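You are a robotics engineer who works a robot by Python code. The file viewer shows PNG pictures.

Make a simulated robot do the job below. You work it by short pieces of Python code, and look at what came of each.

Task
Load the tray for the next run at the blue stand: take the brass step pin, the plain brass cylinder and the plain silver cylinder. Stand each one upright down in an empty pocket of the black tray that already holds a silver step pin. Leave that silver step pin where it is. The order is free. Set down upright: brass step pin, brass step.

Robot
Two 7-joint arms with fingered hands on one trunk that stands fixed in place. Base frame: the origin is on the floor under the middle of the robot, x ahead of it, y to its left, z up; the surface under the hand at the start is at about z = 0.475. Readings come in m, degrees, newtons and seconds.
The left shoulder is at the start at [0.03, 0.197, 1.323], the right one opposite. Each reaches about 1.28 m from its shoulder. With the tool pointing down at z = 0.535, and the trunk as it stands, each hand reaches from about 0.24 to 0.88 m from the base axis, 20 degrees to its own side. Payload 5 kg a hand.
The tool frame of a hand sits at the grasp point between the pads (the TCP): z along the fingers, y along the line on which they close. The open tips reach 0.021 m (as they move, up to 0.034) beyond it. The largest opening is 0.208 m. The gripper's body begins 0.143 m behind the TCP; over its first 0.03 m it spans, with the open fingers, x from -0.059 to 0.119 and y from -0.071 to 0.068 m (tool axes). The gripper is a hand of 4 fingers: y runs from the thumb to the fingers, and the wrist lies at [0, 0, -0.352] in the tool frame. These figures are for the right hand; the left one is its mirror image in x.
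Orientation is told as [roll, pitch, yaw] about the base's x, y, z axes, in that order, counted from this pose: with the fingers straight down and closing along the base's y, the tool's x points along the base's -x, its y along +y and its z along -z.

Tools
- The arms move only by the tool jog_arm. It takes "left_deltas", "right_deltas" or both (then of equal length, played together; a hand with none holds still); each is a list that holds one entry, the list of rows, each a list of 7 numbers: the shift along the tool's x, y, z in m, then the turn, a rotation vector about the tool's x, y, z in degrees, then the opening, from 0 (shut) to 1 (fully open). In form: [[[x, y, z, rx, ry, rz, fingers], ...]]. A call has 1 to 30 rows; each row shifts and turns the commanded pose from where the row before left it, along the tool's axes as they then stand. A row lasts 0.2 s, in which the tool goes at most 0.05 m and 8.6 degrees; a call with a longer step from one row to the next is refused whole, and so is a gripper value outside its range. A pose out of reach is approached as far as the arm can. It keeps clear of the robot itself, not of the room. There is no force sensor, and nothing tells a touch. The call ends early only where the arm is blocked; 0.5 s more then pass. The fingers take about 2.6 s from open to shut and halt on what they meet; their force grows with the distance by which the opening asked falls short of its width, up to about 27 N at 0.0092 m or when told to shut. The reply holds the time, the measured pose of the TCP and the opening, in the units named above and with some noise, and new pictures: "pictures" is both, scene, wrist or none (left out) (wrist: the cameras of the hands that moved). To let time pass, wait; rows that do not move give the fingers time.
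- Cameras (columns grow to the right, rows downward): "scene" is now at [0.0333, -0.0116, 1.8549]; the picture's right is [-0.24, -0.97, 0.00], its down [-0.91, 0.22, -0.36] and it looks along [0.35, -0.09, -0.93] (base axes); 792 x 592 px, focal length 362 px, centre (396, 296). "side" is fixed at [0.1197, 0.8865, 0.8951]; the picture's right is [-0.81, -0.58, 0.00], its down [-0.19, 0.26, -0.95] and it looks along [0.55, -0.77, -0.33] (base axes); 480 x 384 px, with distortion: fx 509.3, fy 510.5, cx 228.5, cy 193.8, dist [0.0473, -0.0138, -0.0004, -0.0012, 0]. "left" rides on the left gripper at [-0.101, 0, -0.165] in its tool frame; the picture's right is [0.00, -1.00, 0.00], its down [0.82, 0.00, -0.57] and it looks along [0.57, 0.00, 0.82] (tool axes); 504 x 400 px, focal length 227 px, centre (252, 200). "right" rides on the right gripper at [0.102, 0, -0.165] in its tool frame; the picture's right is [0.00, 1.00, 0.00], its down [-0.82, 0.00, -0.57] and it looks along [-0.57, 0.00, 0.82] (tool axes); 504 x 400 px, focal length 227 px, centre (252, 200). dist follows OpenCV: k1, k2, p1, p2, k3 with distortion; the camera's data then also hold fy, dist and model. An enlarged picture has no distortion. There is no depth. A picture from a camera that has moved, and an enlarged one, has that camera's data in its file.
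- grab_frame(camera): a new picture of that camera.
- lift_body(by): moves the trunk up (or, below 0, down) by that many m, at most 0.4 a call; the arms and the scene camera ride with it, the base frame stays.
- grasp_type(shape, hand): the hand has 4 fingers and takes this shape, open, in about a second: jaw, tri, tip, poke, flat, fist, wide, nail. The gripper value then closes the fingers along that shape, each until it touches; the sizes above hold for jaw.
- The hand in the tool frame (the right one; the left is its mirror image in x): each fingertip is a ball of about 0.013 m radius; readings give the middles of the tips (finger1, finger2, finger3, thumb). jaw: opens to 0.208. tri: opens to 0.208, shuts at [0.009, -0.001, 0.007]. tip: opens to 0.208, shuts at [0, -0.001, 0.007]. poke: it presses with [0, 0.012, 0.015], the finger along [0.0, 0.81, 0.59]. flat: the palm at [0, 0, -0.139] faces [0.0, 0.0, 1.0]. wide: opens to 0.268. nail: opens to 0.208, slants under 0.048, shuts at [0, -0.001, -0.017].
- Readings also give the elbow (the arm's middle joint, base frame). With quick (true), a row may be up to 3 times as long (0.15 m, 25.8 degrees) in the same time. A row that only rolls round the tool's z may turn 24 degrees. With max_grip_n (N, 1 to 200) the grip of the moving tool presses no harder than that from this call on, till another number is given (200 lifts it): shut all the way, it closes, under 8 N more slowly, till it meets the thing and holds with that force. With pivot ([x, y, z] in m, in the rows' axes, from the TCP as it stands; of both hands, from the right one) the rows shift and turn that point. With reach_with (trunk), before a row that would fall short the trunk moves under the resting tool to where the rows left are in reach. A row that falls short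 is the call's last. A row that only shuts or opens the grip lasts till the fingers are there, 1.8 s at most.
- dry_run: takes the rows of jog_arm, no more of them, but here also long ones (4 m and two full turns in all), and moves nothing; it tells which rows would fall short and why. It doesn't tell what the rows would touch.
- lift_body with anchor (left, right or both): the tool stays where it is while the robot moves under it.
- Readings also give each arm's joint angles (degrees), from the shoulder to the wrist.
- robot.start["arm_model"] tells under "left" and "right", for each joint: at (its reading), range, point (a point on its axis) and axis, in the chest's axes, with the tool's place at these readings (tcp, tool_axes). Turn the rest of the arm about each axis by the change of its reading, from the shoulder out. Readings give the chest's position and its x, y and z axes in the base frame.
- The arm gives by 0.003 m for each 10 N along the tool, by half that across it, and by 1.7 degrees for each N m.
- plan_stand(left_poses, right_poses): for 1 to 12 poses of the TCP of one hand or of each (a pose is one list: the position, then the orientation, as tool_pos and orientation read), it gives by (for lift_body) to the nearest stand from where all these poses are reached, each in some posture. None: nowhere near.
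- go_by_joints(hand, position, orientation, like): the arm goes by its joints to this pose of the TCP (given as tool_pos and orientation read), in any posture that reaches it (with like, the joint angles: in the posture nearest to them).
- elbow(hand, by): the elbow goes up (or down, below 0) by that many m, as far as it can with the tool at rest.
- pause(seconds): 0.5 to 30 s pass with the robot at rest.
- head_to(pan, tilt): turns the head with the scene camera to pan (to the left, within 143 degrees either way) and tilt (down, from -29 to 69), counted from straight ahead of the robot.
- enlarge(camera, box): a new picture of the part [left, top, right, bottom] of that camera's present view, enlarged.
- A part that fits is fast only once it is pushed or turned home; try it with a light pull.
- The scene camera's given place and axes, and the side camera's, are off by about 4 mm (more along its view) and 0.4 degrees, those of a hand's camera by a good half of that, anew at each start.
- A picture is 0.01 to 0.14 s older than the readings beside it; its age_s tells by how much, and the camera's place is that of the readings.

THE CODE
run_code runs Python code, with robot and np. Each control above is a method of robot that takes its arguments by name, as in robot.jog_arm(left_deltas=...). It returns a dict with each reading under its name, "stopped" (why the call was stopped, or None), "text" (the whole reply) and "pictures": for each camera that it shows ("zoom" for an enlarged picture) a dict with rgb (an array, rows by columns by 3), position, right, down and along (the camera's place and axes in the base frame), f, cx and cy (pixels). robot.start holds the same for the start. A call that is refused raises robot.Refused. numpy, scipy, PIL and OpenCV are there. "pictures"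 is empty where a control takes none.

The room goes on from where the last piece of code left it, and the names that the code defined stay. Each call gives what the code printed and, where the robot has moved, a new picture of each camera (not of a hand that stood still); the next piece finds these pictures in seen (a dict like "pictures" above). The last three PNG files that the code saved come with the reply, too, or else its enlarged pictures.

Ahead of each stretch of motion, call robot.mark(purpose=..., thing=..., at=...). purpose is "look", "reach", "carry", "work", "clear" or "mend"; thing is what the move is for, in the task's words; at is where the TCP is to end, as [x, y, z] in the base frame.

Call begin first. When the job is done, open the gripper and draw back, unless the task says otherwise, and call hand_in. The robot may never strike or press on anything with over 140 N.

Request:
begin()

```text
The code runs in /workdir/runs/start0.
clock: 0.0
left_tool_pos: [0.5934, 0.3974, 0.7973]
left_orientation: [-0.1, 0.0, 0.1]
left_width: 0.2077
left_shape: jaw
left_fingertips: [[-0.0374, 0.1169, 0.0083], [0.0001, 0.1171, 0.0071], [0.0373, 0.1177, 0.0082], [0.0004, -0.1198, 0.0063]]
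left_joint angles: [5.0, 50.7, -24.2, 107.1, -0.9, 17.6, 71.0]
left_elbow: [0.4209, 0.3408, 1.561]
right_tool_pos: [0.6974, -0.0802, 0.7833]
right_orientation: [-0.2, 0.1, 0.1]
right_width: 0.2078
right_shape: jaw
right_fingertips: [[0.0372, 0.1164, 0.0087], [-0.0001, 0.1157, 0.0083], [-0.0368, 0.116, 0.0085], [-0.0006, -0.1183, 0.0059]]
right_joint angles: [-6.3, 63.4, -3.1, 92.9, -36.0, 30.2, -52.8]
right_elbow: [0.4763, -0.2133, 1.501]
trunk travel left (down, up): [-0.175, 0.315]
chest position: [0.0069, 0.0002, 1.3204]
chest axes: [[1.0, 0.0, -0.0045], [0.0, 1.0, -0.0011], [0.0045, 0.0011, 1.0]]
head pan, tilt: [-13.9, 68.8]
at 0 s; pictures: scene, right, left, side
```

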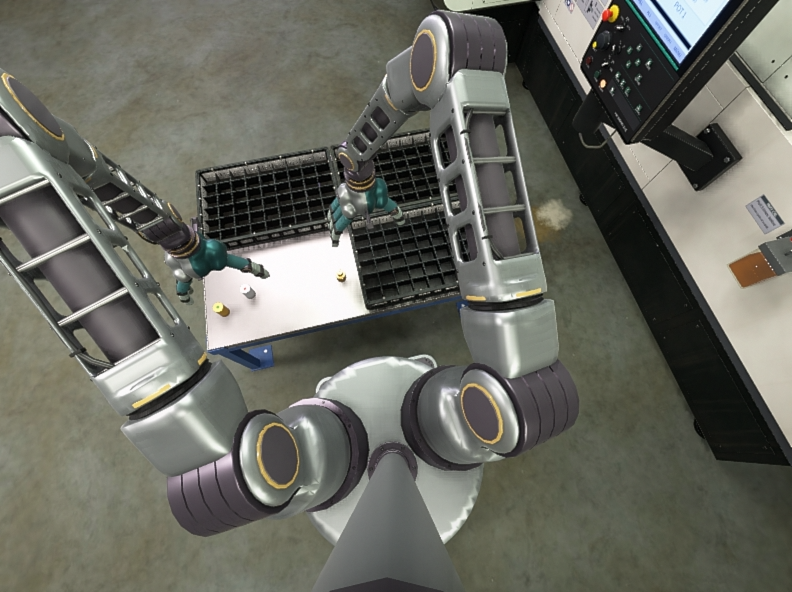

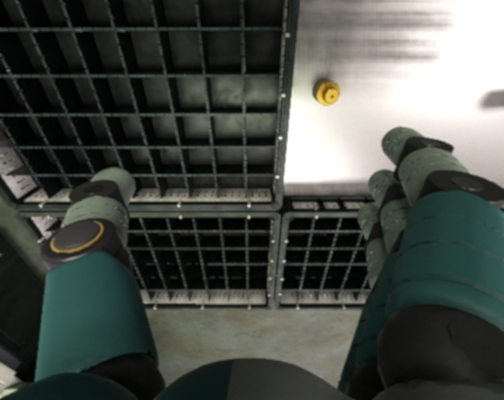

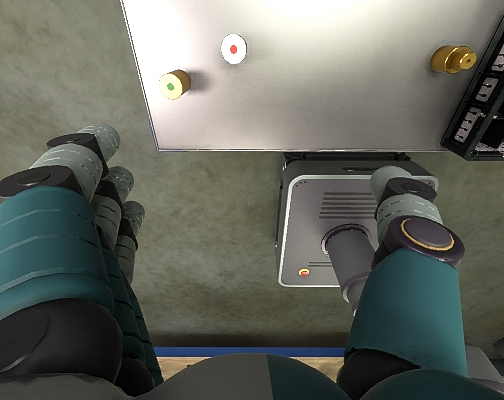

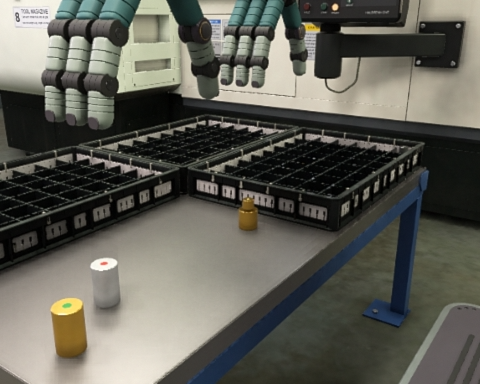

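```python
from PIL import Image
import json
print(robot.start.keys())
for k,v in robot.start['pictures'].items():
    print(k, {a:(b if a!='rgb' else b.shape) for a,b in v.items()})
print(robot.start['arm_model'])
z=robot.enlarge(camera='scene', box=[190,140,350,260])
Image.fromarray(z['pictures']['zoom']['rgb']).save('a.png')
print({a:(b if a!='rgb' else b.shape) for a,b in z['pictures']['zoom'].items()})
z=robot.enlarge(camera='scene', box=[330,120,490,240])
Image.fromarray(z['pictures']['zoom']['rgb']).save('b.png')
z=robot.enlarge(camera='scene', box=[330,195,490,315])
Image.fromarray(z['pictures']['zoom']['rgb']).save('c.png')
```

```text
dict_keys(['stopped', 'text', 'clock', 'left_tool_pos', 'left_orientation', 'left_width', 'left_shape', 'left_fingertips', 'left_joint angles', 'left_elbow', 'right_tool_pos', 'right_orientation', 'right_width', 'right_shape', 'right_fingertips', 'right_joint angles', 'right_elbow', 'trunk travel left (down, up)', 'chest position', 'chest axes', 'head pan, tilt', 'pictures', 'arm_model'])
scene {'position': array([ 0.0333, -0.0116,  1.8549]), 'right': array([-0.241 , -0.9705,  0.0021]), 'down': array([-0.9062,  0.2242, -0.3585]), 'along': array([ 0.3475, -0.0883, -0.9335]), 'f': 361.8, 'cx': 396.0, 'cy': 296.0, 'age_s': 0.044, 'rgb': (592, 792, 3)}
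right {'position': array([ 0.5962, -0.0797,  0.9468]), 'right': array([ 0.0044,  1.    , -0.002 ]), 'down': array([ 0.8213, -0.0024,  0.5704]), 'along': array([ 0.5704, -0.0042, -0.8213]), 'f': 227.3, 'cx': 252.0, 'cy': 200.0, 'age_s': 0.047, 'rgb': (400, 504, 3)}
left {'position': array([0.6965, 0.3994, 0.9619]), 'right': array([ 0.0044, -1.    ,  0.0013]), 'down': array([-0.8203, -0.0029,  0.5718]), 'along': array([-0.5718, -0.0035, -0.8204]), 'f': 227.3, 'cx': 252.0, 'cy': 200.0, 'age_s': 0.044, 'rgb': (400, 504, 3)}
side {'position': array([0.1197, 0.8865, 0.8951]), 'right': array([-0.8128, -0.5825,  0.    ]), 'down': array([-0.1893,  0.2642, -0.9457]), 'along': array([ 0.5509, -0.7687, -0.325 ]), 'f': 509.3, 'cx': 228.5, 'cy': 193.8, 'fy': 510.5, 'dist': array([ 0.0473, -0.0138, -0.0004, -0.0012,  0.    ]), 'model': 'radial', 'age_s': 0.025, 'rgb': (384, 480, 3)}
{'left': {'at': [5.03, 50.68, -24.21, 107.06, -0.86, 17.65, 71.02], 'range': [[-129.0, 129.0], [-84.0, 118.0], [-147.0, 147.0], [2.0, 147.0], [-164.0, 164.0], [-115.0, 115.0], [-172.0, 172.0]], 'point': [[0.0248, 0.1346, -0.1652], [0.024, 0.1955, 0.002], [0.1343, 0.2357, 0.0847], [0.4149, 0.3378, 0.2423], [0.495, 0.3658, 0.1213], [0.5834, 0.3958, -0.1641], [0.5839, 0.3958, -0.2341]], 'axis': [[-0.0042, 0.3419, 0.9397], [-0.0861, 0.9361, -0.341], [-0.768, -0.2804, -0.5758], [-0.3388, 0.9408, -0.0063], [-0.2943, -0.0996, 0.9505], [-0.3253, 0.9456, -0.0016], [-0.0081, -0.001, 1.0]], 'slides': [False, False, False, False, False, False, False], 'tcp': [0.5862, 0.3961, -0.5162], 'tool_axes': [[-1.0, -0.0001, -0.0081], [-0.0001, 1.0, 0.001], [0.0081, 0.001, -1.0]]}, 'right': {'at': [-6.29, 63.45, -3.11, 92.91, -36.0, 30.21, -52.82], 'range': [[-129.0, 129.0], [-84.0, 118.0], [-147.0, 147.0], [2.0, 147.0], [-164.0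, 164.0], [-115.0, 115.0], [-172.0, 172.0]], 'point': [[0.0248, -0.1371, -0.1655], [0.024, -0.1983, 0.0016], [0.1513, -0.2071, 0.0673], [0.4679, -0.2148, 0.1844], [0.5647, -0.1736, 0.0806], [0.6872, -0.082, -0.1778], [0.6878, -0.0819, -0.2478]], 'axis': [[0.0042, 0.3439, -0.939], [-0.1111, 0.9334, 0.3413], [0.8871, -0.0617, 0.4575], [-0.0866, 0.9512, 0.2963], [0.4078, 0.3052, -0.8605], [-0.6044, 0.7967, -0.0039], [0.008, 0.0012, -1.0]], 'slides': [False, False, False, False, False, False, False], 'tcp': [0.69, -0.0816, -0.53], 'tool_axes': [[-1.0, -0.0001, -0.008], [-0.0001, 1.0, 0.0012], [0.008, 0.0012, -1.0]]}}
{'position': array([ 0.0333, -0.0116,  1.8549]), 'right': array([-0.241 , -0.9705,  0.0021]), 'down': array([-0.9062,  0.2242, -0.3585]), 'along': array([ 0.3475, -0.0883, -0.9335]), 'f': 1784.7, 'cx': 1017.6, 'cy': 769.6, 'age_s': 0.044, 'rgb': (592, 792, 3)}
at 0 s; pictures: a.png, b.png, c.png
```

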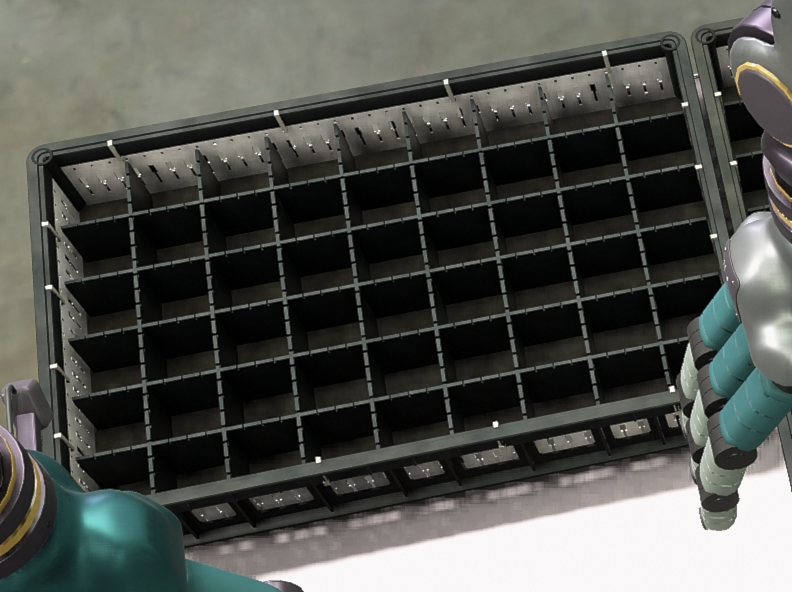

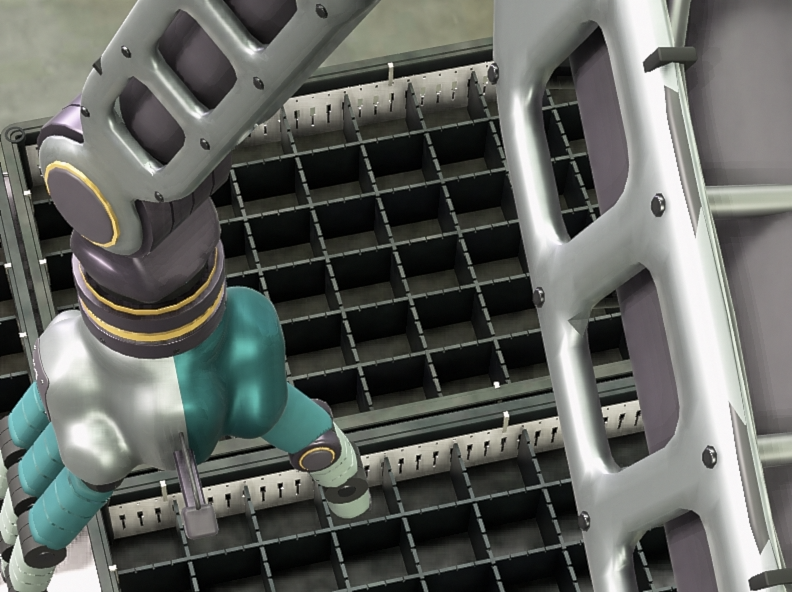

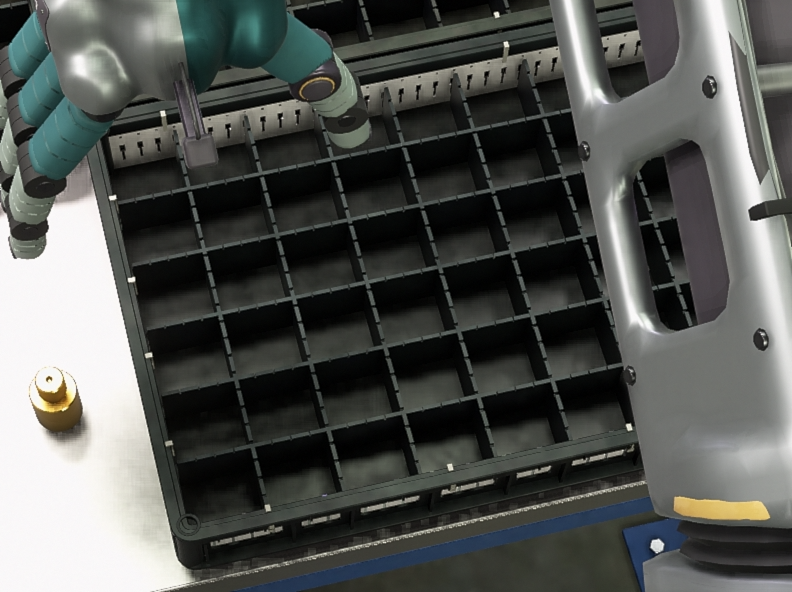

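```python
def zoom(cam, box, name):
    z=robot.enlarge(camera=cam, box=box)
    p=z['pictures']['zoom']
    Image.fromarray(p['rgb']).save(name)
    return p
z1=zoom('side',[180,100,440,240],'a.png')
z2=zoom('right',[0,0,300,238],'b.png')
z3=zoom('right',[90,170,400,330],'c.png')
```

```text
at 0 s; pictures: a.png, b.png, c.png
```

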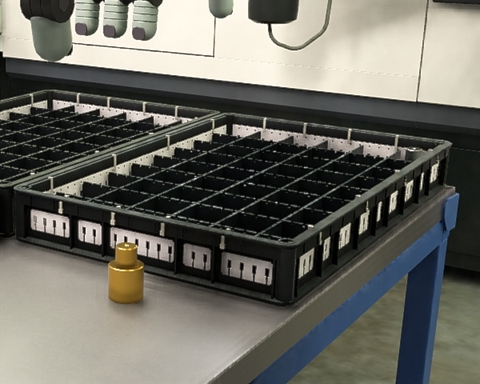

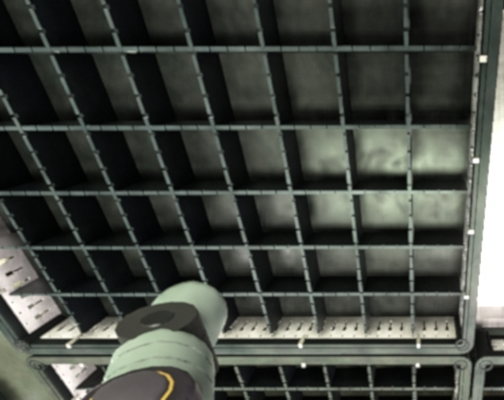

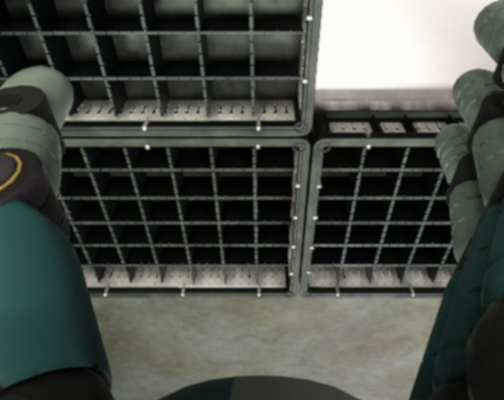

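```python
z1=zoom('side',[360,125,440,189],'a.png')
z2=zoom('side',[140,105,300,185],'b.png')
z3=zoom('side',[0,130,190,260],'c.png')
```

```text
at 0 s; pictures: a.png, b.png, c.png
```

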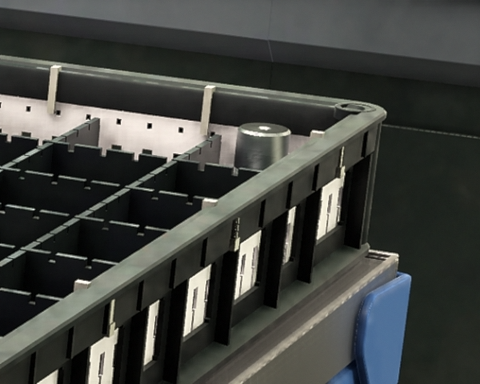

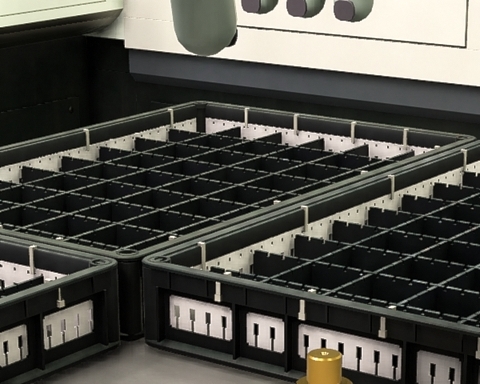

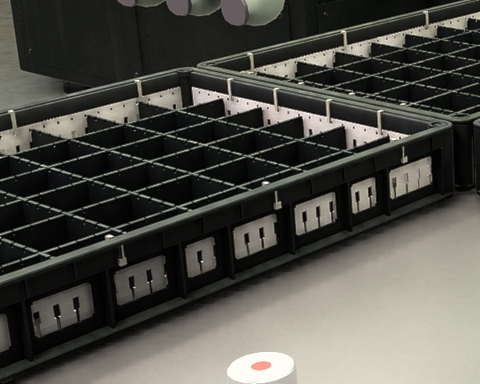

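```python
Z={}
Z['side_cyl']=zoom('side',[20,245,170,365],'a.png')
Z['side_pin']=zoom('side',[208,181,288,245],'b.png')
Z['scene_cyl']=zoom('scene',[170,250,302,349],'c.png')
for k,p in Z.items(): print(k,{a:(b if a!='rgb' else b.shape) for a,b in p.items()})
```

```text
side_cyl {'position': array([0.1197, 0.8865, 0.8951]), 'right': array([-0.8128, -0.5825,  0.    ]), 'down': array([-0.1893,  0.2642, -0.9457]), 'along': array([ 0.5509, -0.7687, -0.325 ]), 'f': 1641.7, 'cx': 666.5, 'cy': -163.5, 'age_s': 0.025, 'rgb': (384, 480, 3)}
side_pin {'position': array([0.1197, 0.8865, 0.8951]), 'right': array([-0.8128, -0.5825,  0.    ]), 'down': array([-0.1893,  0.2642, -0.9457]), 'along': array([ 0.5509, -0.7687, -0.325 ]), 'f': 3054.6, 'cx': 122.9, 'cy': 77.2, 'age_s': 0.025, 'rgb': (384, 480, 3)}
scene_cyl {'position': array([ 0.0333, -0.0116,  1.8549]), 'right': array([-0.241 , -0.9705,  0.0021]), 'down': array([-0.9062,  0.2242, -0.3585]), 'along': array([ 0.3475, -0.0883, -0.9335]), 'f': 2163.2, 'cx': 1352.8, 'cy': 275.1, 'age_s': 0.044, 'rgb': (592, 792, 3)}
at 0 s; pictures: a.png, b.png, c.png
```

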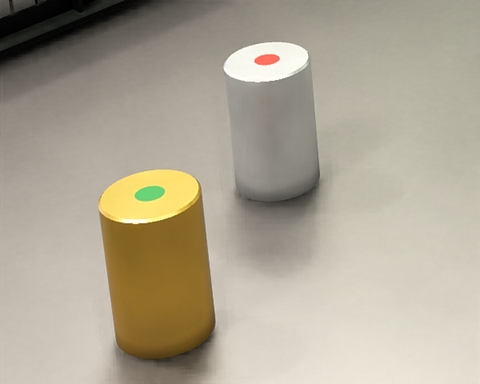

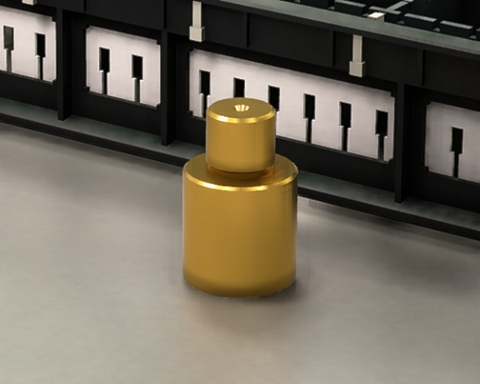

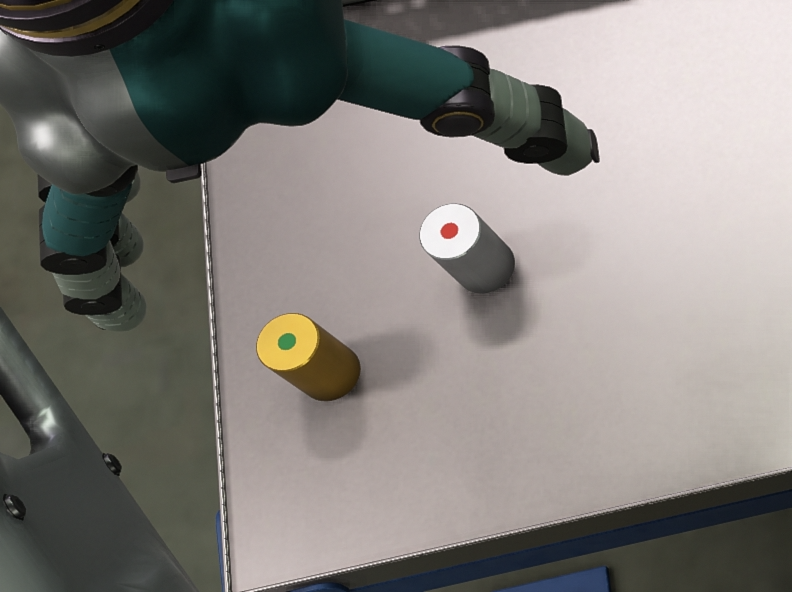

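```python
Z['left_cyl']=zoom('left',[140,15,270,118],'a.png')
Z['left_pin']=zoom('left',[410,25,494,92],'b.png')
Z['right_pin']=zoom('right',[285,58,369,125],'c.png')
for k,p in Z.items(): print(k,{a:(b if a!='rgb' else b.shape) for a,b in p.items()})
```

```text
side_cyl {'position': array([0.1197, 0.8865, 0.8951]), 'right': array([-0.8128, -0.5825,  0.    ]), 'down': array([-0.1893,  0.2642, -0.9457]), 'along': array([ 0.5509, -0.7687, -0.325 ]), 'f': 1641.7, 'cx': 666.5, 'cy': -163.5, 'age_s': 0.025, 'rgb': (384, 480, 3)}
side_pin {'position': array([0.1197, 0.8865, 0.8951]), 'right': array([-0.8128, -0.5825,  0.    ]), 'down': array([-0.1893,  0.2642, -0.9457]), 'along': array([ 0.5509, -0.7687, -0.325 ]), 'f': 3054.6, 'cx': 122.9, 'cy': 77.2, 'age_s': 0.025, 'rgb': (384, 480, 3)}
scene_cyl {'position': array([ 0.0333, -0.0116,  1.8549]), 'right': array([-0.241 , -0.9705,  0.0021]), 'down': array([-0.9062,  0.2242, -0.3585]), 'along': array([ 0.3475, -0.0883, -0.9335]), 'f': 2163.2, 'cx': 1352.8, 'cy': 275.1, 'age_s': 0.044, 'rgb': (592, 792, 3)}
left_cyl {'position': array([0.6965, 0.3994, 0.9619]), 'right': array([ 0.0044, -1.    ,  0.0013]), 'down': array([-0.8203, -0.0029,  0.5718]), 'along': array([-0.5718, -0.0035, -0.8204]), 'f': 881.2, 'cx': 434.2, 'cy': 717.6, 'age_s': 0.044, 'rgb': (400, 504, 3)}
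left_pin {'position': array([0.6965, 0.3994, 0.9619]), 'right': array([ 0.0044, -1.    ,  0.0013]), 'down': array([-0.8203, -0.0029,  0.5718]), 'along': array([-0.5718, -0.0035, -0.8204]), 'f': 1357.0, 'cx': -942.0, 'cy': 1044.8, 'age_s': 0.044, 'rgb': (400, 504, 3)}
right_pin {'position': array([ 0.5962, -0.0797,  0.9468]), 'right': array([ 0.0044,  1.    , -0.002 ]), 'down': array([ 0.8213, -0.0024,  0.5704]), 'along': array([ 0.5704, -0.0042, -0.8213]), 'f': 1357.0, 'cx': -195.8, 'cy': 847.8, 'age_s': 0.047, 'rgb': (400, 504, 3)}
at 0 s; pictures: a.png, b.png, c.png
```

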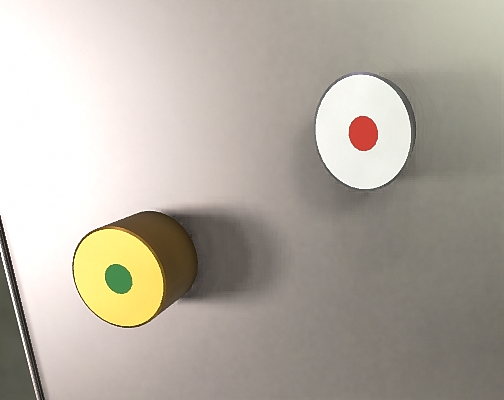

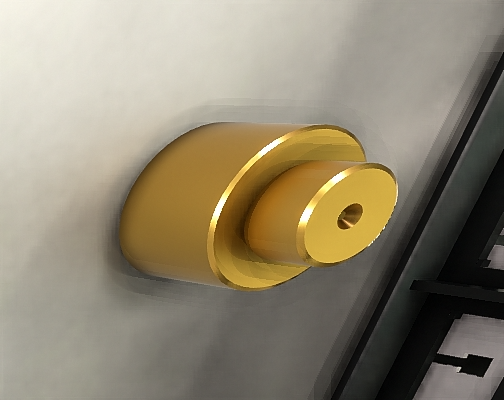

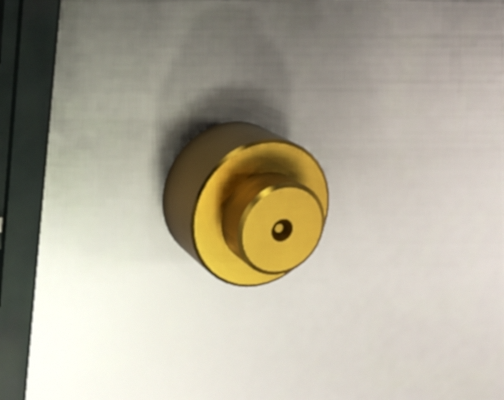

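```python
def ray(p,u,v):
    d=p['along']+p['right']*(u-p['cx'])/p['f']+p['down']*(v-p['cy'])/p.get('fy',p['f'])
    return np.array(p['position']),d/np.linalg.norm(d)
def tri(obs):
    A=np.zeros((3,3));b=np.zeros(3);R=[]
    for p,u,v in obs:
        o,d=ray(p,u,v);M=np.eye(3)-np.outer(d,d);A+=M;b+=M@o;R.append((o,M))
    x=np.linalg.solve(A,b)
    return x,[round(float(np.linalg.norm(M@(x-o))),4) for o,M in R]
def onz(p,u,v,z):
    o,d=ray(p,u,v);return o+d*(z-o[2])/d[2]
def proj(p,X):
    r=np.array(X)-p['position'];z=r@p['along']
    return np.array([p['cx']+p['f']*(r@p['right'])/z,p['cy']+p.get('fy',p['f'])*(r@p['down'])/z])
np.set_printoptions(precision=4,suppress=True)
Z['scene_pin']=zoom('scene',[310,235,442,334],'a.png')
print('brass cyl',tri([(Z['side_cyl'],150,193),(Z['scene_cyl'],287,341),(Z['left_cyl'],118.5,278.5)]))
print('silver cyl',tri([(Z['side_cyl'],267,59.5),(Z['scene_cyl'],449.5,230.5),(Z['left_cyl'],363,133)]))
print('pin',tri([(Z['side_pin'],241.5,107),(Z['left_pin'],350,216),(Z['right_pin'],282,230)]))
Z['scene_tray']=zoom('scene',[345,200,490,315],'b.png')
Z['right_tray']=zoom('right',[150,0,320,135],'c.png')
```

```text
brass cyl (array([0.6355, 0.5349, 0.5434]), [0.0051, 0.0063, 0.0015])
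silver cyl (array([0.6876, 0.427 , 0.544 ]), [0.005, 0.0056, 0.0009])
pin (array([0.6706, 0.0516, 0.5392]), [0.0029, 0.0027, 0.0003])
at 0 s; pictures: a.png, b.png, c.png
```

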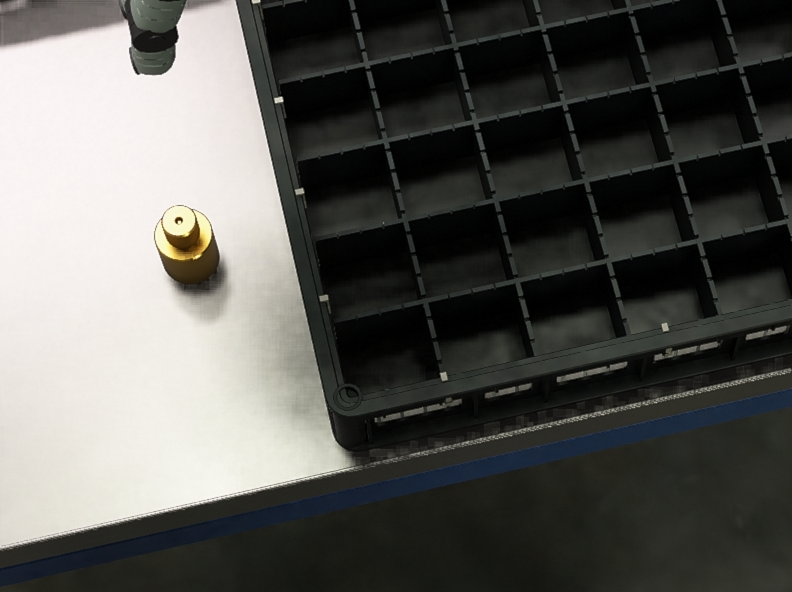

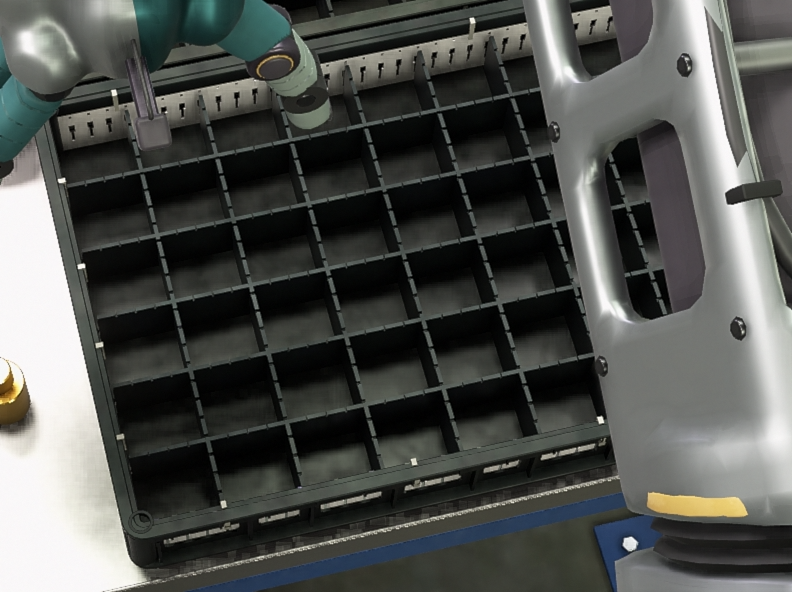

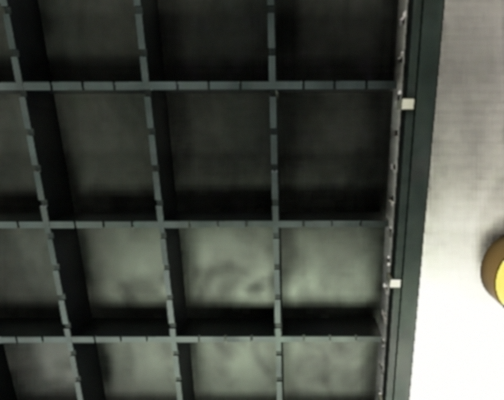

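```python
S=Z['scene_pin'];R=Z['right_tray']
print('pin',tri([(Z['side_pin'],241.5,107),(Z['left_pin'],350,216),(Z['right_pin'],282,230),(S,179,220.5)]))
pairs={(1,1):((424,301),(272,86)),(2,1):((405,221),(276,224)),(3,1):((387,142),(278,339)),
(1,2):((517,281),(145,86)),(2,2):((496,202),(161,224)),(3,2):((477,123),(174,339)),
(1,3):((610,261),(19,86)),(2,3):((587,183),(47,224)),(3,3):((566,104),(70,339))}
for k,(a,b) in pairs.items(): print(k,tri([(S,*a),(R,*b)]))
print('clip',tri([(S,324,298),(R,408,104)]),tri([(S,299.5,191),(R,395,284)]))
Z['side_t1']=zoom('side',[270,160,380,248],'a.png')
Z['side_t2']=zoom('side',[180,140,290,228],'b.png')
Z['left_t']=zoom('left',[400,70,504,170],'c.png')
```

```text
pin (array([0.6715, 0.0537, 0.5412]), [0.0046, 0.0019, 0.0026, 0.0056])
(1, 1) (array([ 0.5809, -0.0917,  0.5399]), [0.0034, 0.0034])
(2, 1) (array([ 0.6395, -0.0918,  0.5416]), [0.0029, 0.0029])
(3, 1) (array([ 0.6972, -0.0925,  0.5465]), [0.0025, 0.0025])
(1, 2) (array([ 0.5801, -0.1536,  0.5418]), [0.0026, 0.0026])
(2, 2) (array([ 0.6383, -0.1532,  0.5439]), [0.0022, 0.0022])
(3, 2) (array([ 0.6956, -0.1529,  0.5499]), [0.0011, 0.0011])
(1, 3) (array([ 0.5797, -0.2158,  0.5408]), [0.0015, 0.0015])
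(2, 3) (array([ 0.6382, -0.215 ,  0.5421]), [0.0013, 0.0013])
(3, 3) (array([ 0.6966, -0.2145,  0.546 ]), [0.0001, 0.0001])
clip (array([ 0.5894, -0.0279,  0.5592]), [0.0035, 0.0035]) (array([ 0.6672, -0.0283,  0.5604]), [0.0037, 0.0037])
at 0 s; pictures: a.png, b.png, c.png
```

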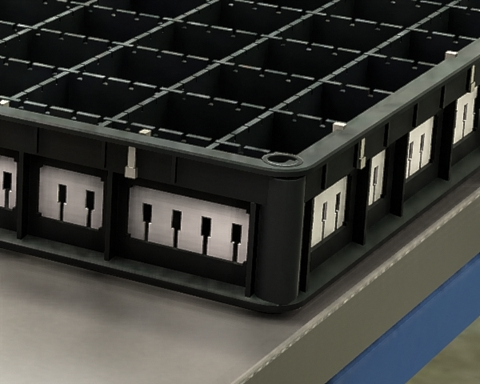

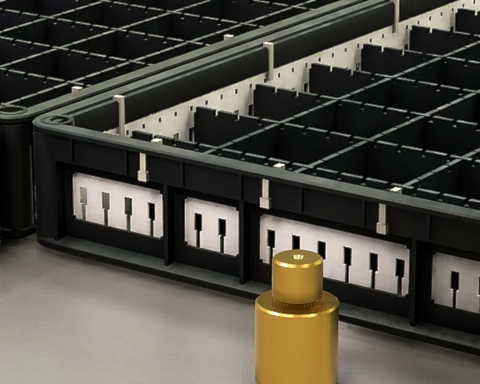

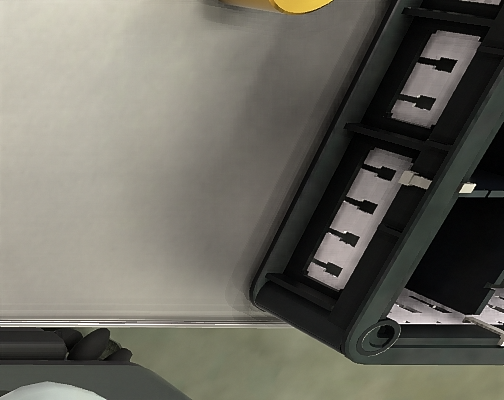

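```python
from scipy.optimize import least_squares
from scipy.spatial.transform import Rotation as Rot
import cv2
def camname(k): return k.split('_')[0]
OBS={
'bc':[('side_cyl',150,193),('scene_cyl',287,341),('left_cyl',118.5,278.5)],
'sc':[('side_cyl',267,59.5),('scene_cyl',449.5,230.5),('left_cyl',363,133)],
'pin':[('side_pin',241.5,107),('left_pin',350,216),('right_pin',282,230),('scene_pin',179,220.5)],
'ring':[('side_t1',282,159),('left_t',379,337),('scene_pin',348,394)],
'clip1':[('side_t1',147,131),('left_t',467,188),('scene_pin',324,298),('right_tray',408,104),('side_t2',396,189)],
'clip2':[('side_t2',280,166),('scene_pin',299.5,191),('right_tray',395,284)],
'clip3':[('side_t2',158,140),('scene_pin',279,100)],
'clipn1':[('side_t1',339,124),('scene_pin',444,376)],
'clipn2':[('side_t1',452,53),('scene_pin',665,327)],
}
for k,(a,b) in pairs.items(): OBS['d%d%d'%k]=[('scene_pin',*a),('right_tray',*b)]
cams=['scene','side','left','right']
def corr(p,c):
    q=dict(p);Rm=Rot.from_rotvec(c[3:]).as_matrix()
    q['position']=p['position']+c[:3]
    for a in('right','down','along'): q[a]=Rm@p[a]
    return q
def BA(OBS):
    names=list(OBS)
    X0=np.array([tri([(Z[k],u,v) for k,u,v in OBS[n]])[0] for n in names])
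    sig={'scene':[.004]*3+[.005]*3,'side':[.004]*3+[.005]*3,'left':[.002]*3+[.003]*3,'right':[.002]*3+[.003]*3}
    def res(x):
        C={c:x[6*i:6*i+6] for i,c in enumerate(cams)};X=x[24:].reshape(-1,3);r=[]
        for c in cams: r+=list(C[c]/sig[c])
        for n,P in zip(names,X):
            for k,u,v in OBS[n]: r+=list((proj(corr(Z[k],C[camname(k)]),P)-[u,v])/1.2)
        dz=np.array([P[2] for n,P in zip(names,X) if n[0]=='d']); r+=list((dz-dz.mean())/0.0004)
        dz=np.array([P[2] for n,P in zip(names,X) if n.startswith('clip')]); r+=list((dz-dz.mean())/0.0004)
        return np.array(r)
    s=least_squares(res,np.r_[np.zeros(24),X0.ravel()],x_scale=0.001)
    C={c:s.x[6*i:6*i+6] for i,c in enumerate(cams)};X=dict(zip(names,s.x[24:].reshape(-1,3)))
    return C,X,s
C,X,s=BA(OBS)
print(s.cost)
for c in C: print(c,C[c])
for n in X: print(n,X[n],[np.round(proj(corr(Z[k],C[camname(k)]),X[n])-[u,v],1) for k,u,v in OBS[n]])
def cc(k): return corr(Z[k],C[camname(k)])
def overlay(p,polys,name,scale=2):
    im=cv2.resize(p['rgb'],None,fx=scale,fy=scale,interpolation=cv2.INTER_CUBIC)
    for P,col in polys:
        pts=np.array([proj(p,x) for x in P])*scale
        cv2.polylines(im,[np.round(pts*8).astype(np.int32)],False,col,1,cv2.LINE_AA,3)
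    Image.fromarray(im).save(name)
def circ(c,r,z): 
    t=np.linspace(0,2*np.pi,60);return np.c_[c[0]+r*np.cos(t),c[1]+r*np.sin(t),np.full(60,z)]
pl=[]
for n in('bc','sc'): pl+=[(circ(X[n],.02,X[n][2]),(255,0,0)),(circ(X[n],.02,.475),(255,0,0))]
overlay(cc('side_cyl'),pl,'a.png')
n='pin';pl=[(circ(X[n],.0125,X[n][2]),(255,0,0)),(circ(X[n],.02,.475),(255,0,0)),(circ(X[n],.02,.518),(255,0,0))]
overlay(cc('side_pin'),pl,'b.png')
pl=[([X['d%d%d'%(i,j)] for i in (1,2,3)],(255,0,0)) for j in (1,2,3)]+[([X['d%d%d'%(j,i)] for i in (1,2,3)],(255,0,0)) for j in (1,2,3)]
overlay(cc('side_t1'),pl,'c.png')
```

```text
7334.732675577989
scene [-0.0422  0.0017  0.0142 -0.0095 -0.0164  0.0081]
side [ 0.0636 -0.0055 -0.0011  0.007   0.03   -0.0599]
left [-0.0091 -0.0024  0.0021  0.0093  0.0053  0.0208]
right [ 0.0038  0.0034 -0.0054 -0.0143  0.0013  0.0206]
bc [0.6208 0.5335 0.5541] [array([0.4, 0.2]), array([ 4.5, -1.5]), array([-3.5,  0.9])]
sc [0.6738 0.4271 0.5483] [array([-9.3, -2.1]), array([5.5, 4.1]), array([2.5, 3.4])]
pin [0.6666 0.0481 0.5311] [array([-37.2,  -6.4]), array([3.2, 5.8]), array([ -7. , -19.3]), array([9.4, 5.9])]
ring [ 0.5108 -0.039   0.5427] [array([-12.4,  -3.4]), array([-3.6,  6.2]), array([11.2,  5.6])]
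clip1 [ 0.5939 -0.0279  0.5459] [array([-52.7, -10.9]), array([ -0.8, -18.2]), array([-7.1, -9.2]), array([9.5, 8.7]), array([90.9, 18.3])]
clip2 [ 0.6832 -0.0246  0.5438] [array([38.4, 11.6]), array([-13.1, -16. ]), array([ 9.7, 26.4])]
clip3 [ 0.7643 -0.0231  0.5438] [array([19.9,  8.4]), array([-17.5, -25.5])]
clipn1 [ 0.5038 -0.0983  0.5444] [array([-8.8, -4.5]), array([ 5.5, 12.9])]
clipn2 [ 0.4993 -0.2488  0.5441] [array([-14.2,  -8.9]), array([ 7.2, 19.6])]
d11 [ 0.5836 -0.0988  0.5091] [array([1.4, 1.2]), array([0.9, 0.8])]
d21 [ 0.6462 -0.0979  0.5091] [array([-0.4,  1.4]), array([-0.6,  0.8])]
d31 [ 0.7094 -0.0979  0.5091] [array([-1.7,  2. ]), array([-1.8,  1.1])]
d12 [ 0.5844 -0.1644  0.5091] [array([1. , 0.2]), array([0.7, 0.2])]
d22 [ 0.647  -0.1632  0.509 ] [array([-0.5,  0.1]), array([-0.4,  0. ])]
d32 [ 0.7104 -0.1629  0.509 ] [array([-2.5,  1.1]), array([-2.3,  0.6])]
d13 [ 0.5852 -0.23    0.509 ] [array([-0.1, -0.7]), array([ 0. , -0.4])]
d23 [ 0.6478 -0.2285  0.5089] [array([-1.3, -1. ]), array([-0.8, -0.7])]
d33 [ 0.7115 -0.228   0.5089] [array([-2.9,  0.4]), array([-2.5,  0.1])]
at 0 s; pictures: a.png, b.png, c.png
```

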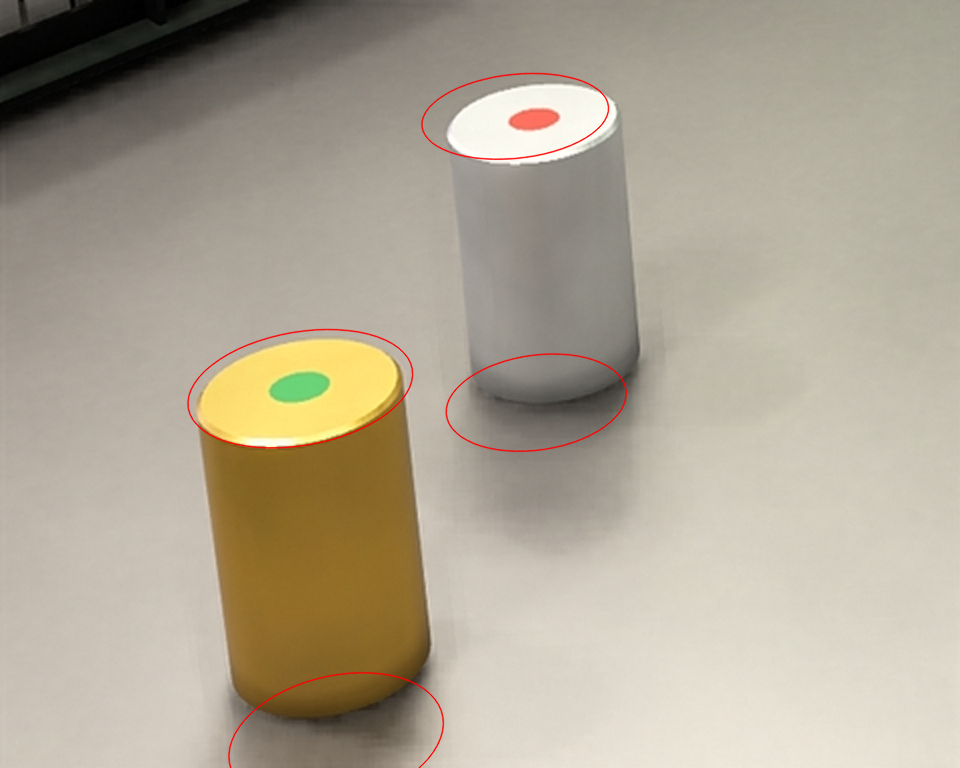

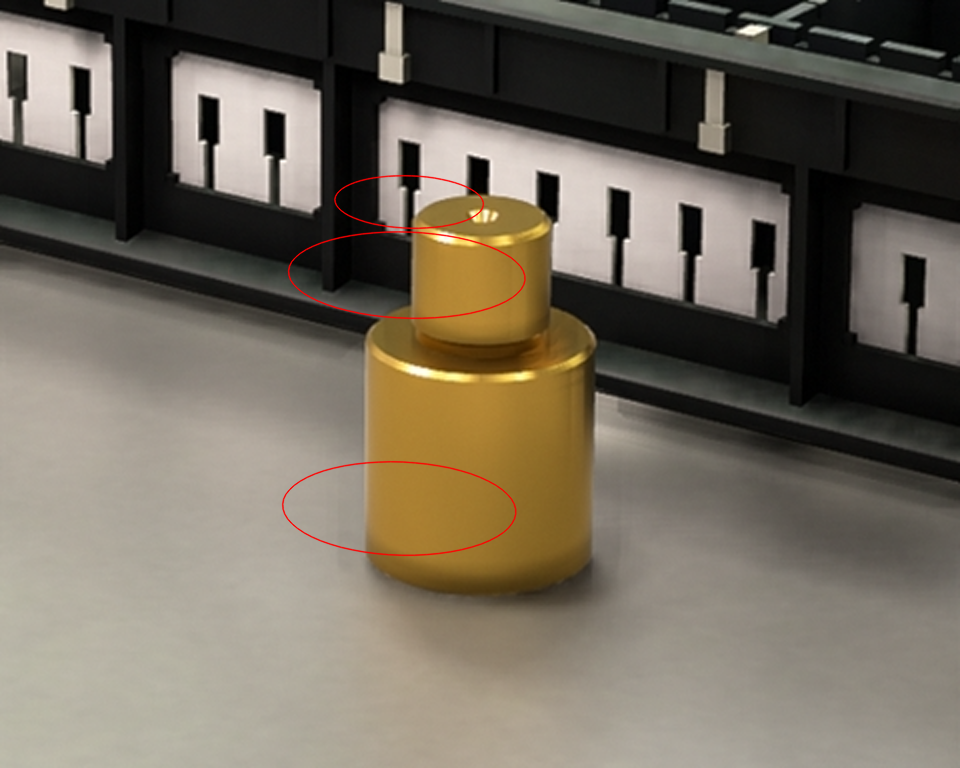

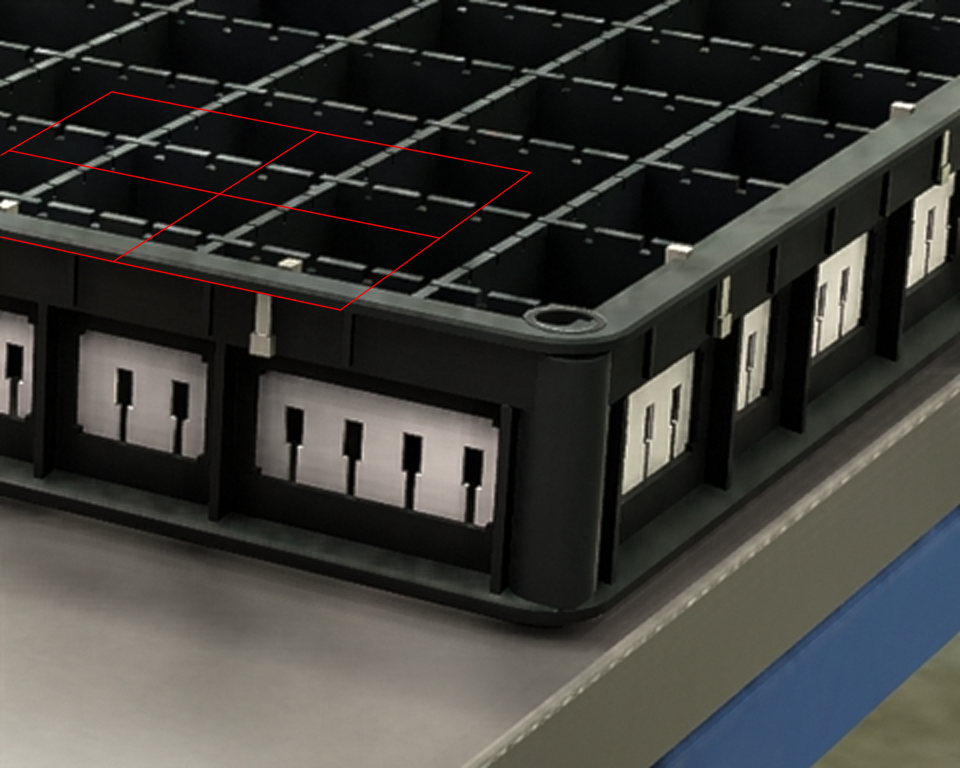

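```python
OBS['clip1']=[('side_t1',147,131),('left_t',467,188),('scene_pin',324,298),('right_tray',408,104)]
OBS['clip2']=[('side_t2',396,189),('side_t1',3,102),('scene_pin',299.5,191),('right_tray',395,284)]
OBS['clip3']=[('side_t2',280,166),('scene_pin',279,100)]
C,X,s=BA(OBS)
print(s.cost)
for c in C: print(c,C[c])
for n in X: print(n,X[n],[np.round(proj(corr(Z[k],C[camname(k)]),X[n])-[u,v],1) for k,u,v in OBS[n]])
pl=[]
for n in('bc','sc'): pl+=[(circ(X[n],.02,X[n][2]),(255,0,0)),(circ(X[n],.02,.475),(255,0,0))]
overlay(cc('side_cyl'),pl,'a.png')
n='pin';pl=[(circ(X[n],.0125,X[n][2]),(255,0,0)),(circ(X[n],.02,.475),(255,0,0)),(circ(X[n],.02,.518),(255,0,0))]
overlay(cc('side_pin'),pl,'b.png')
pl=[([X['d%d%d'%(i,j)] for i in (1,2,3)],(255,0,0)) for j in (1,2,3)]+[([X['d%d%d'%(j,i)] for i in (1,2,3)],(255,0,0)) for j in (1,2,3)]
overlay(cc('side_t1'),pl,'c.png')
```

```text
7.9305278609483425
scene [-0.0032 -0.0019  0.0016 -0.004   0.0023  0.0052]
side [ 0.0034 -0.002  -0.0025  0.0029 -0.0014  0.0021]
left [-0.0001  0.0002 -0.0002 -0.0002  0.0007 -0.0006]
right [ 0.0001  0.0008  0.0004  0.0008 -0.0005 -0.0017]
bc [0.6333 0.5354 0.5396] [array([-0. , -0.1]), array([-0. ,  0.2]), array([ 0. , -0.1])]
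sc [0.6863 0.4273 0.5396] [array([0.2, 0. ]), array([-0.1, -0. ]), array([-0. , -0.1])]
pin [0.6717 0.0535 0.5379] [array([ 0.5, -0. ]), array([-0.2, -0.1]), array([0.1, 0.2]), array([ 0.1, -0.5])]
ring [ 0.5185 -0.03    0.5501] [array([-0.5, -0.1]), array([ 0.5, -0.2]), array([-0.1,  1.4])]
clip1 [ 0.5885 -0.0292  0.5502] [array([-1.3,  0.2]), array([-0.2,  0.5]), array([ 0.3, -0.1]), array([-0.6, -0.4])]
clip2 [ 0.6681 -0.0291  0.5501] [array([0.1, 0.3]), array([ 0.3, -0. ]), array([ 0.2, -0.2]), array([0.4, 0.3])]
clip3 [ 0.7381 -0.029   0.55  ] [array([ 0.1, -0.4]), array([-0.2,  0. ])]
clipn1 [ 0.5173 -0.093   0.5501] [array([0.2, 0.1]), array([-0.2, -0.3])]
clipn2 [ 0.5167 -0.2406  0.5501] [array([ 0.1, -0. ]), array([-0.1, -0.1])]
d11 [ 0.5806 -0.0941  0.5264] [array([1. , 0.4]), array([0.7, 0.3])]
d21 [ 0.6413 -0.0941  0.5263] [array([ 0.1, -0.3]), array([ 0.2, -0.1])]
d31 [ 0.7023 -0.0948  0.5263] [array([-0.3, -0.4]), array([-0.2, -0.3])]
d12 [ 0.5802 -0.1576  0.5264] [array([0.9, 0.4]), array([0.6, 0.3])]
d22 [ 0.6408 -0.1574  0.5263] [array([ 0.4, -0.5]), array([ 0.4, -0.3])]
d32 [ 0.7021 -0.1578  0.5263] [array([-0.7, -0.1]), array([-0.6, -0.2])]
d13 [ 0.5798 -0.2211  0.5264] [array([-0.1,  0.6]), array([-0.2,  0.3])]
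d23 [ 0.6404 -0.2205  0.5263] [array([-0.2, -0.5]), array([-0.1, -0.4])]
d33 [ 0.7019 -0.2207  0.5263] [array([-0.9,  0.2]), array([-0.8,  0.1])]
at 0 s; pictures: a.png, b.png, c.png
```

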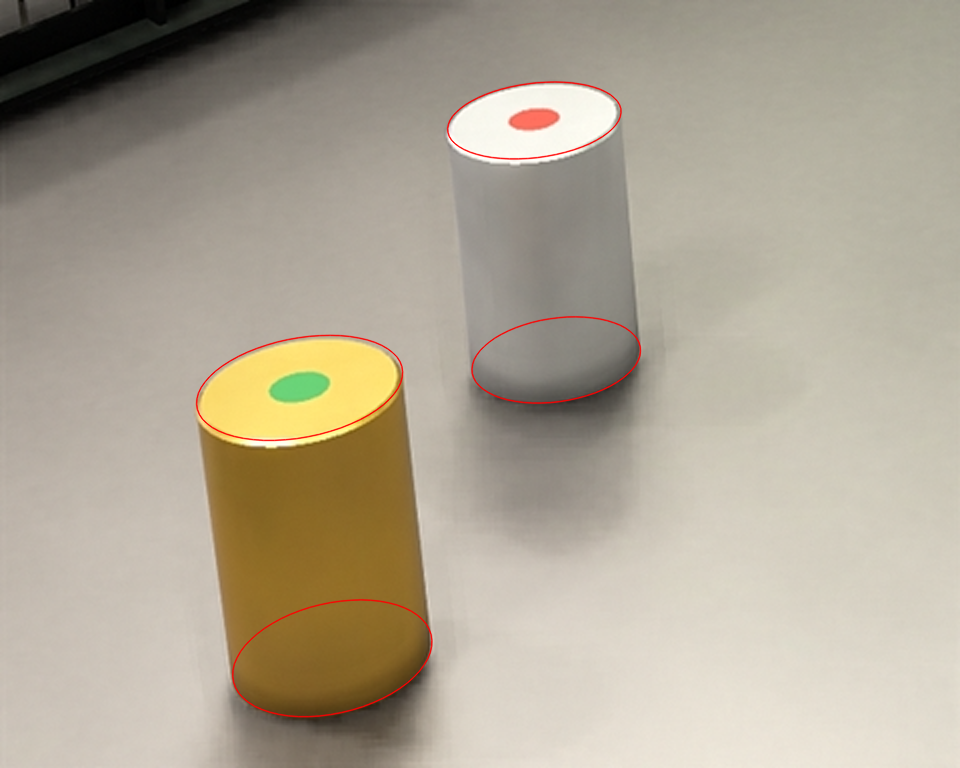

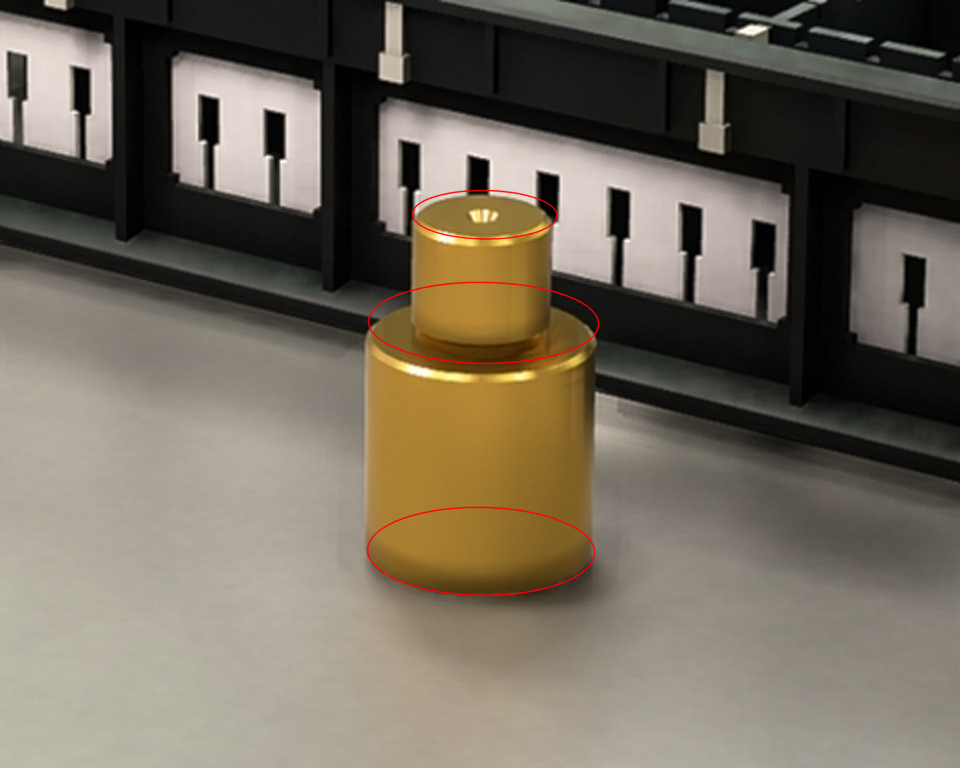

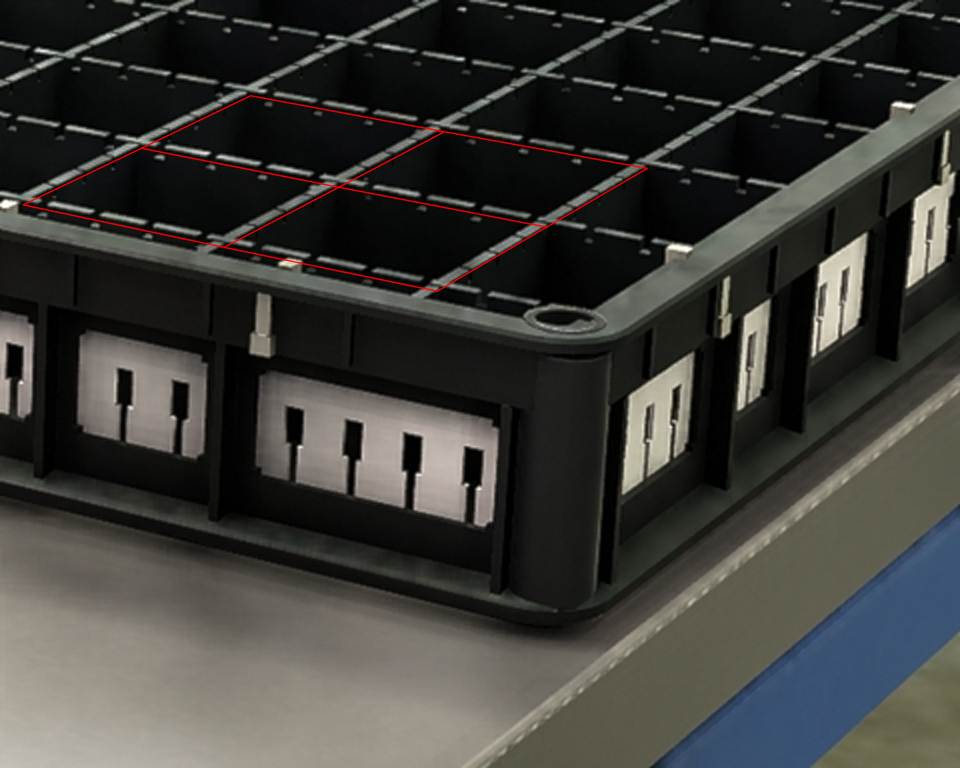

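```python
Z['side_sp']=zoom('side',[360,125,440,189],'a.png')
p=cc('side_sp');o,d=ray(p,263.5,128.5)
for y in(-.56,-.57,-.58): 
    P=o+d*(y-o[1])/d[1];print(P, 'dia',54/p['f']*((P-o)@p['along']))
def gx(i): return 0.5803+0.0608*(i-1)
def gy(j): return -0.0943-0.0632*(j-1)
pl=[]
for i in range(1,6): pl.append(([[gx(i),gy(0),.527],[gx(i),gy(9),.527]],(255,0,0)))
for j in range(1,9): pl.append(([[gx(0),gy(j),.527],[gx(6),gy(j),.527]],(255,0,0)))
overlay(cc('scene_tray'),pl,'a.png',1.5)
p=dict(cc('right_tray'));p['rgb']=np.clip(p['rgb'].astype(float)*2.5,0,255).astype(np.uint8)
pl=[]
for zf,col in((.478,(255,0,0)),(.488,(0,255,0))):
    for j in (2,3): pl.append(([[gx(0),gy(j)+.0012,zf],[gx(6),gy(j)+.0012,zf]],col))
    for i in (3,): pl.append(([[gx(i)-.0012,gy(0),zf],[gx(i)-.0012,gy(4),zf]],col))
overlay(p,pl,'b.png',2)
```

```text
[ 0.5489 -0.56    0.5428] dia 0.02558874448220691
[ 0.5518 -0.57    0.5403] dia 0.025765895608501798
[ 0.5548 -0.58    0.5379] dia 0.025943046734796697
at 0 s; pictures: a.png, b.png
```

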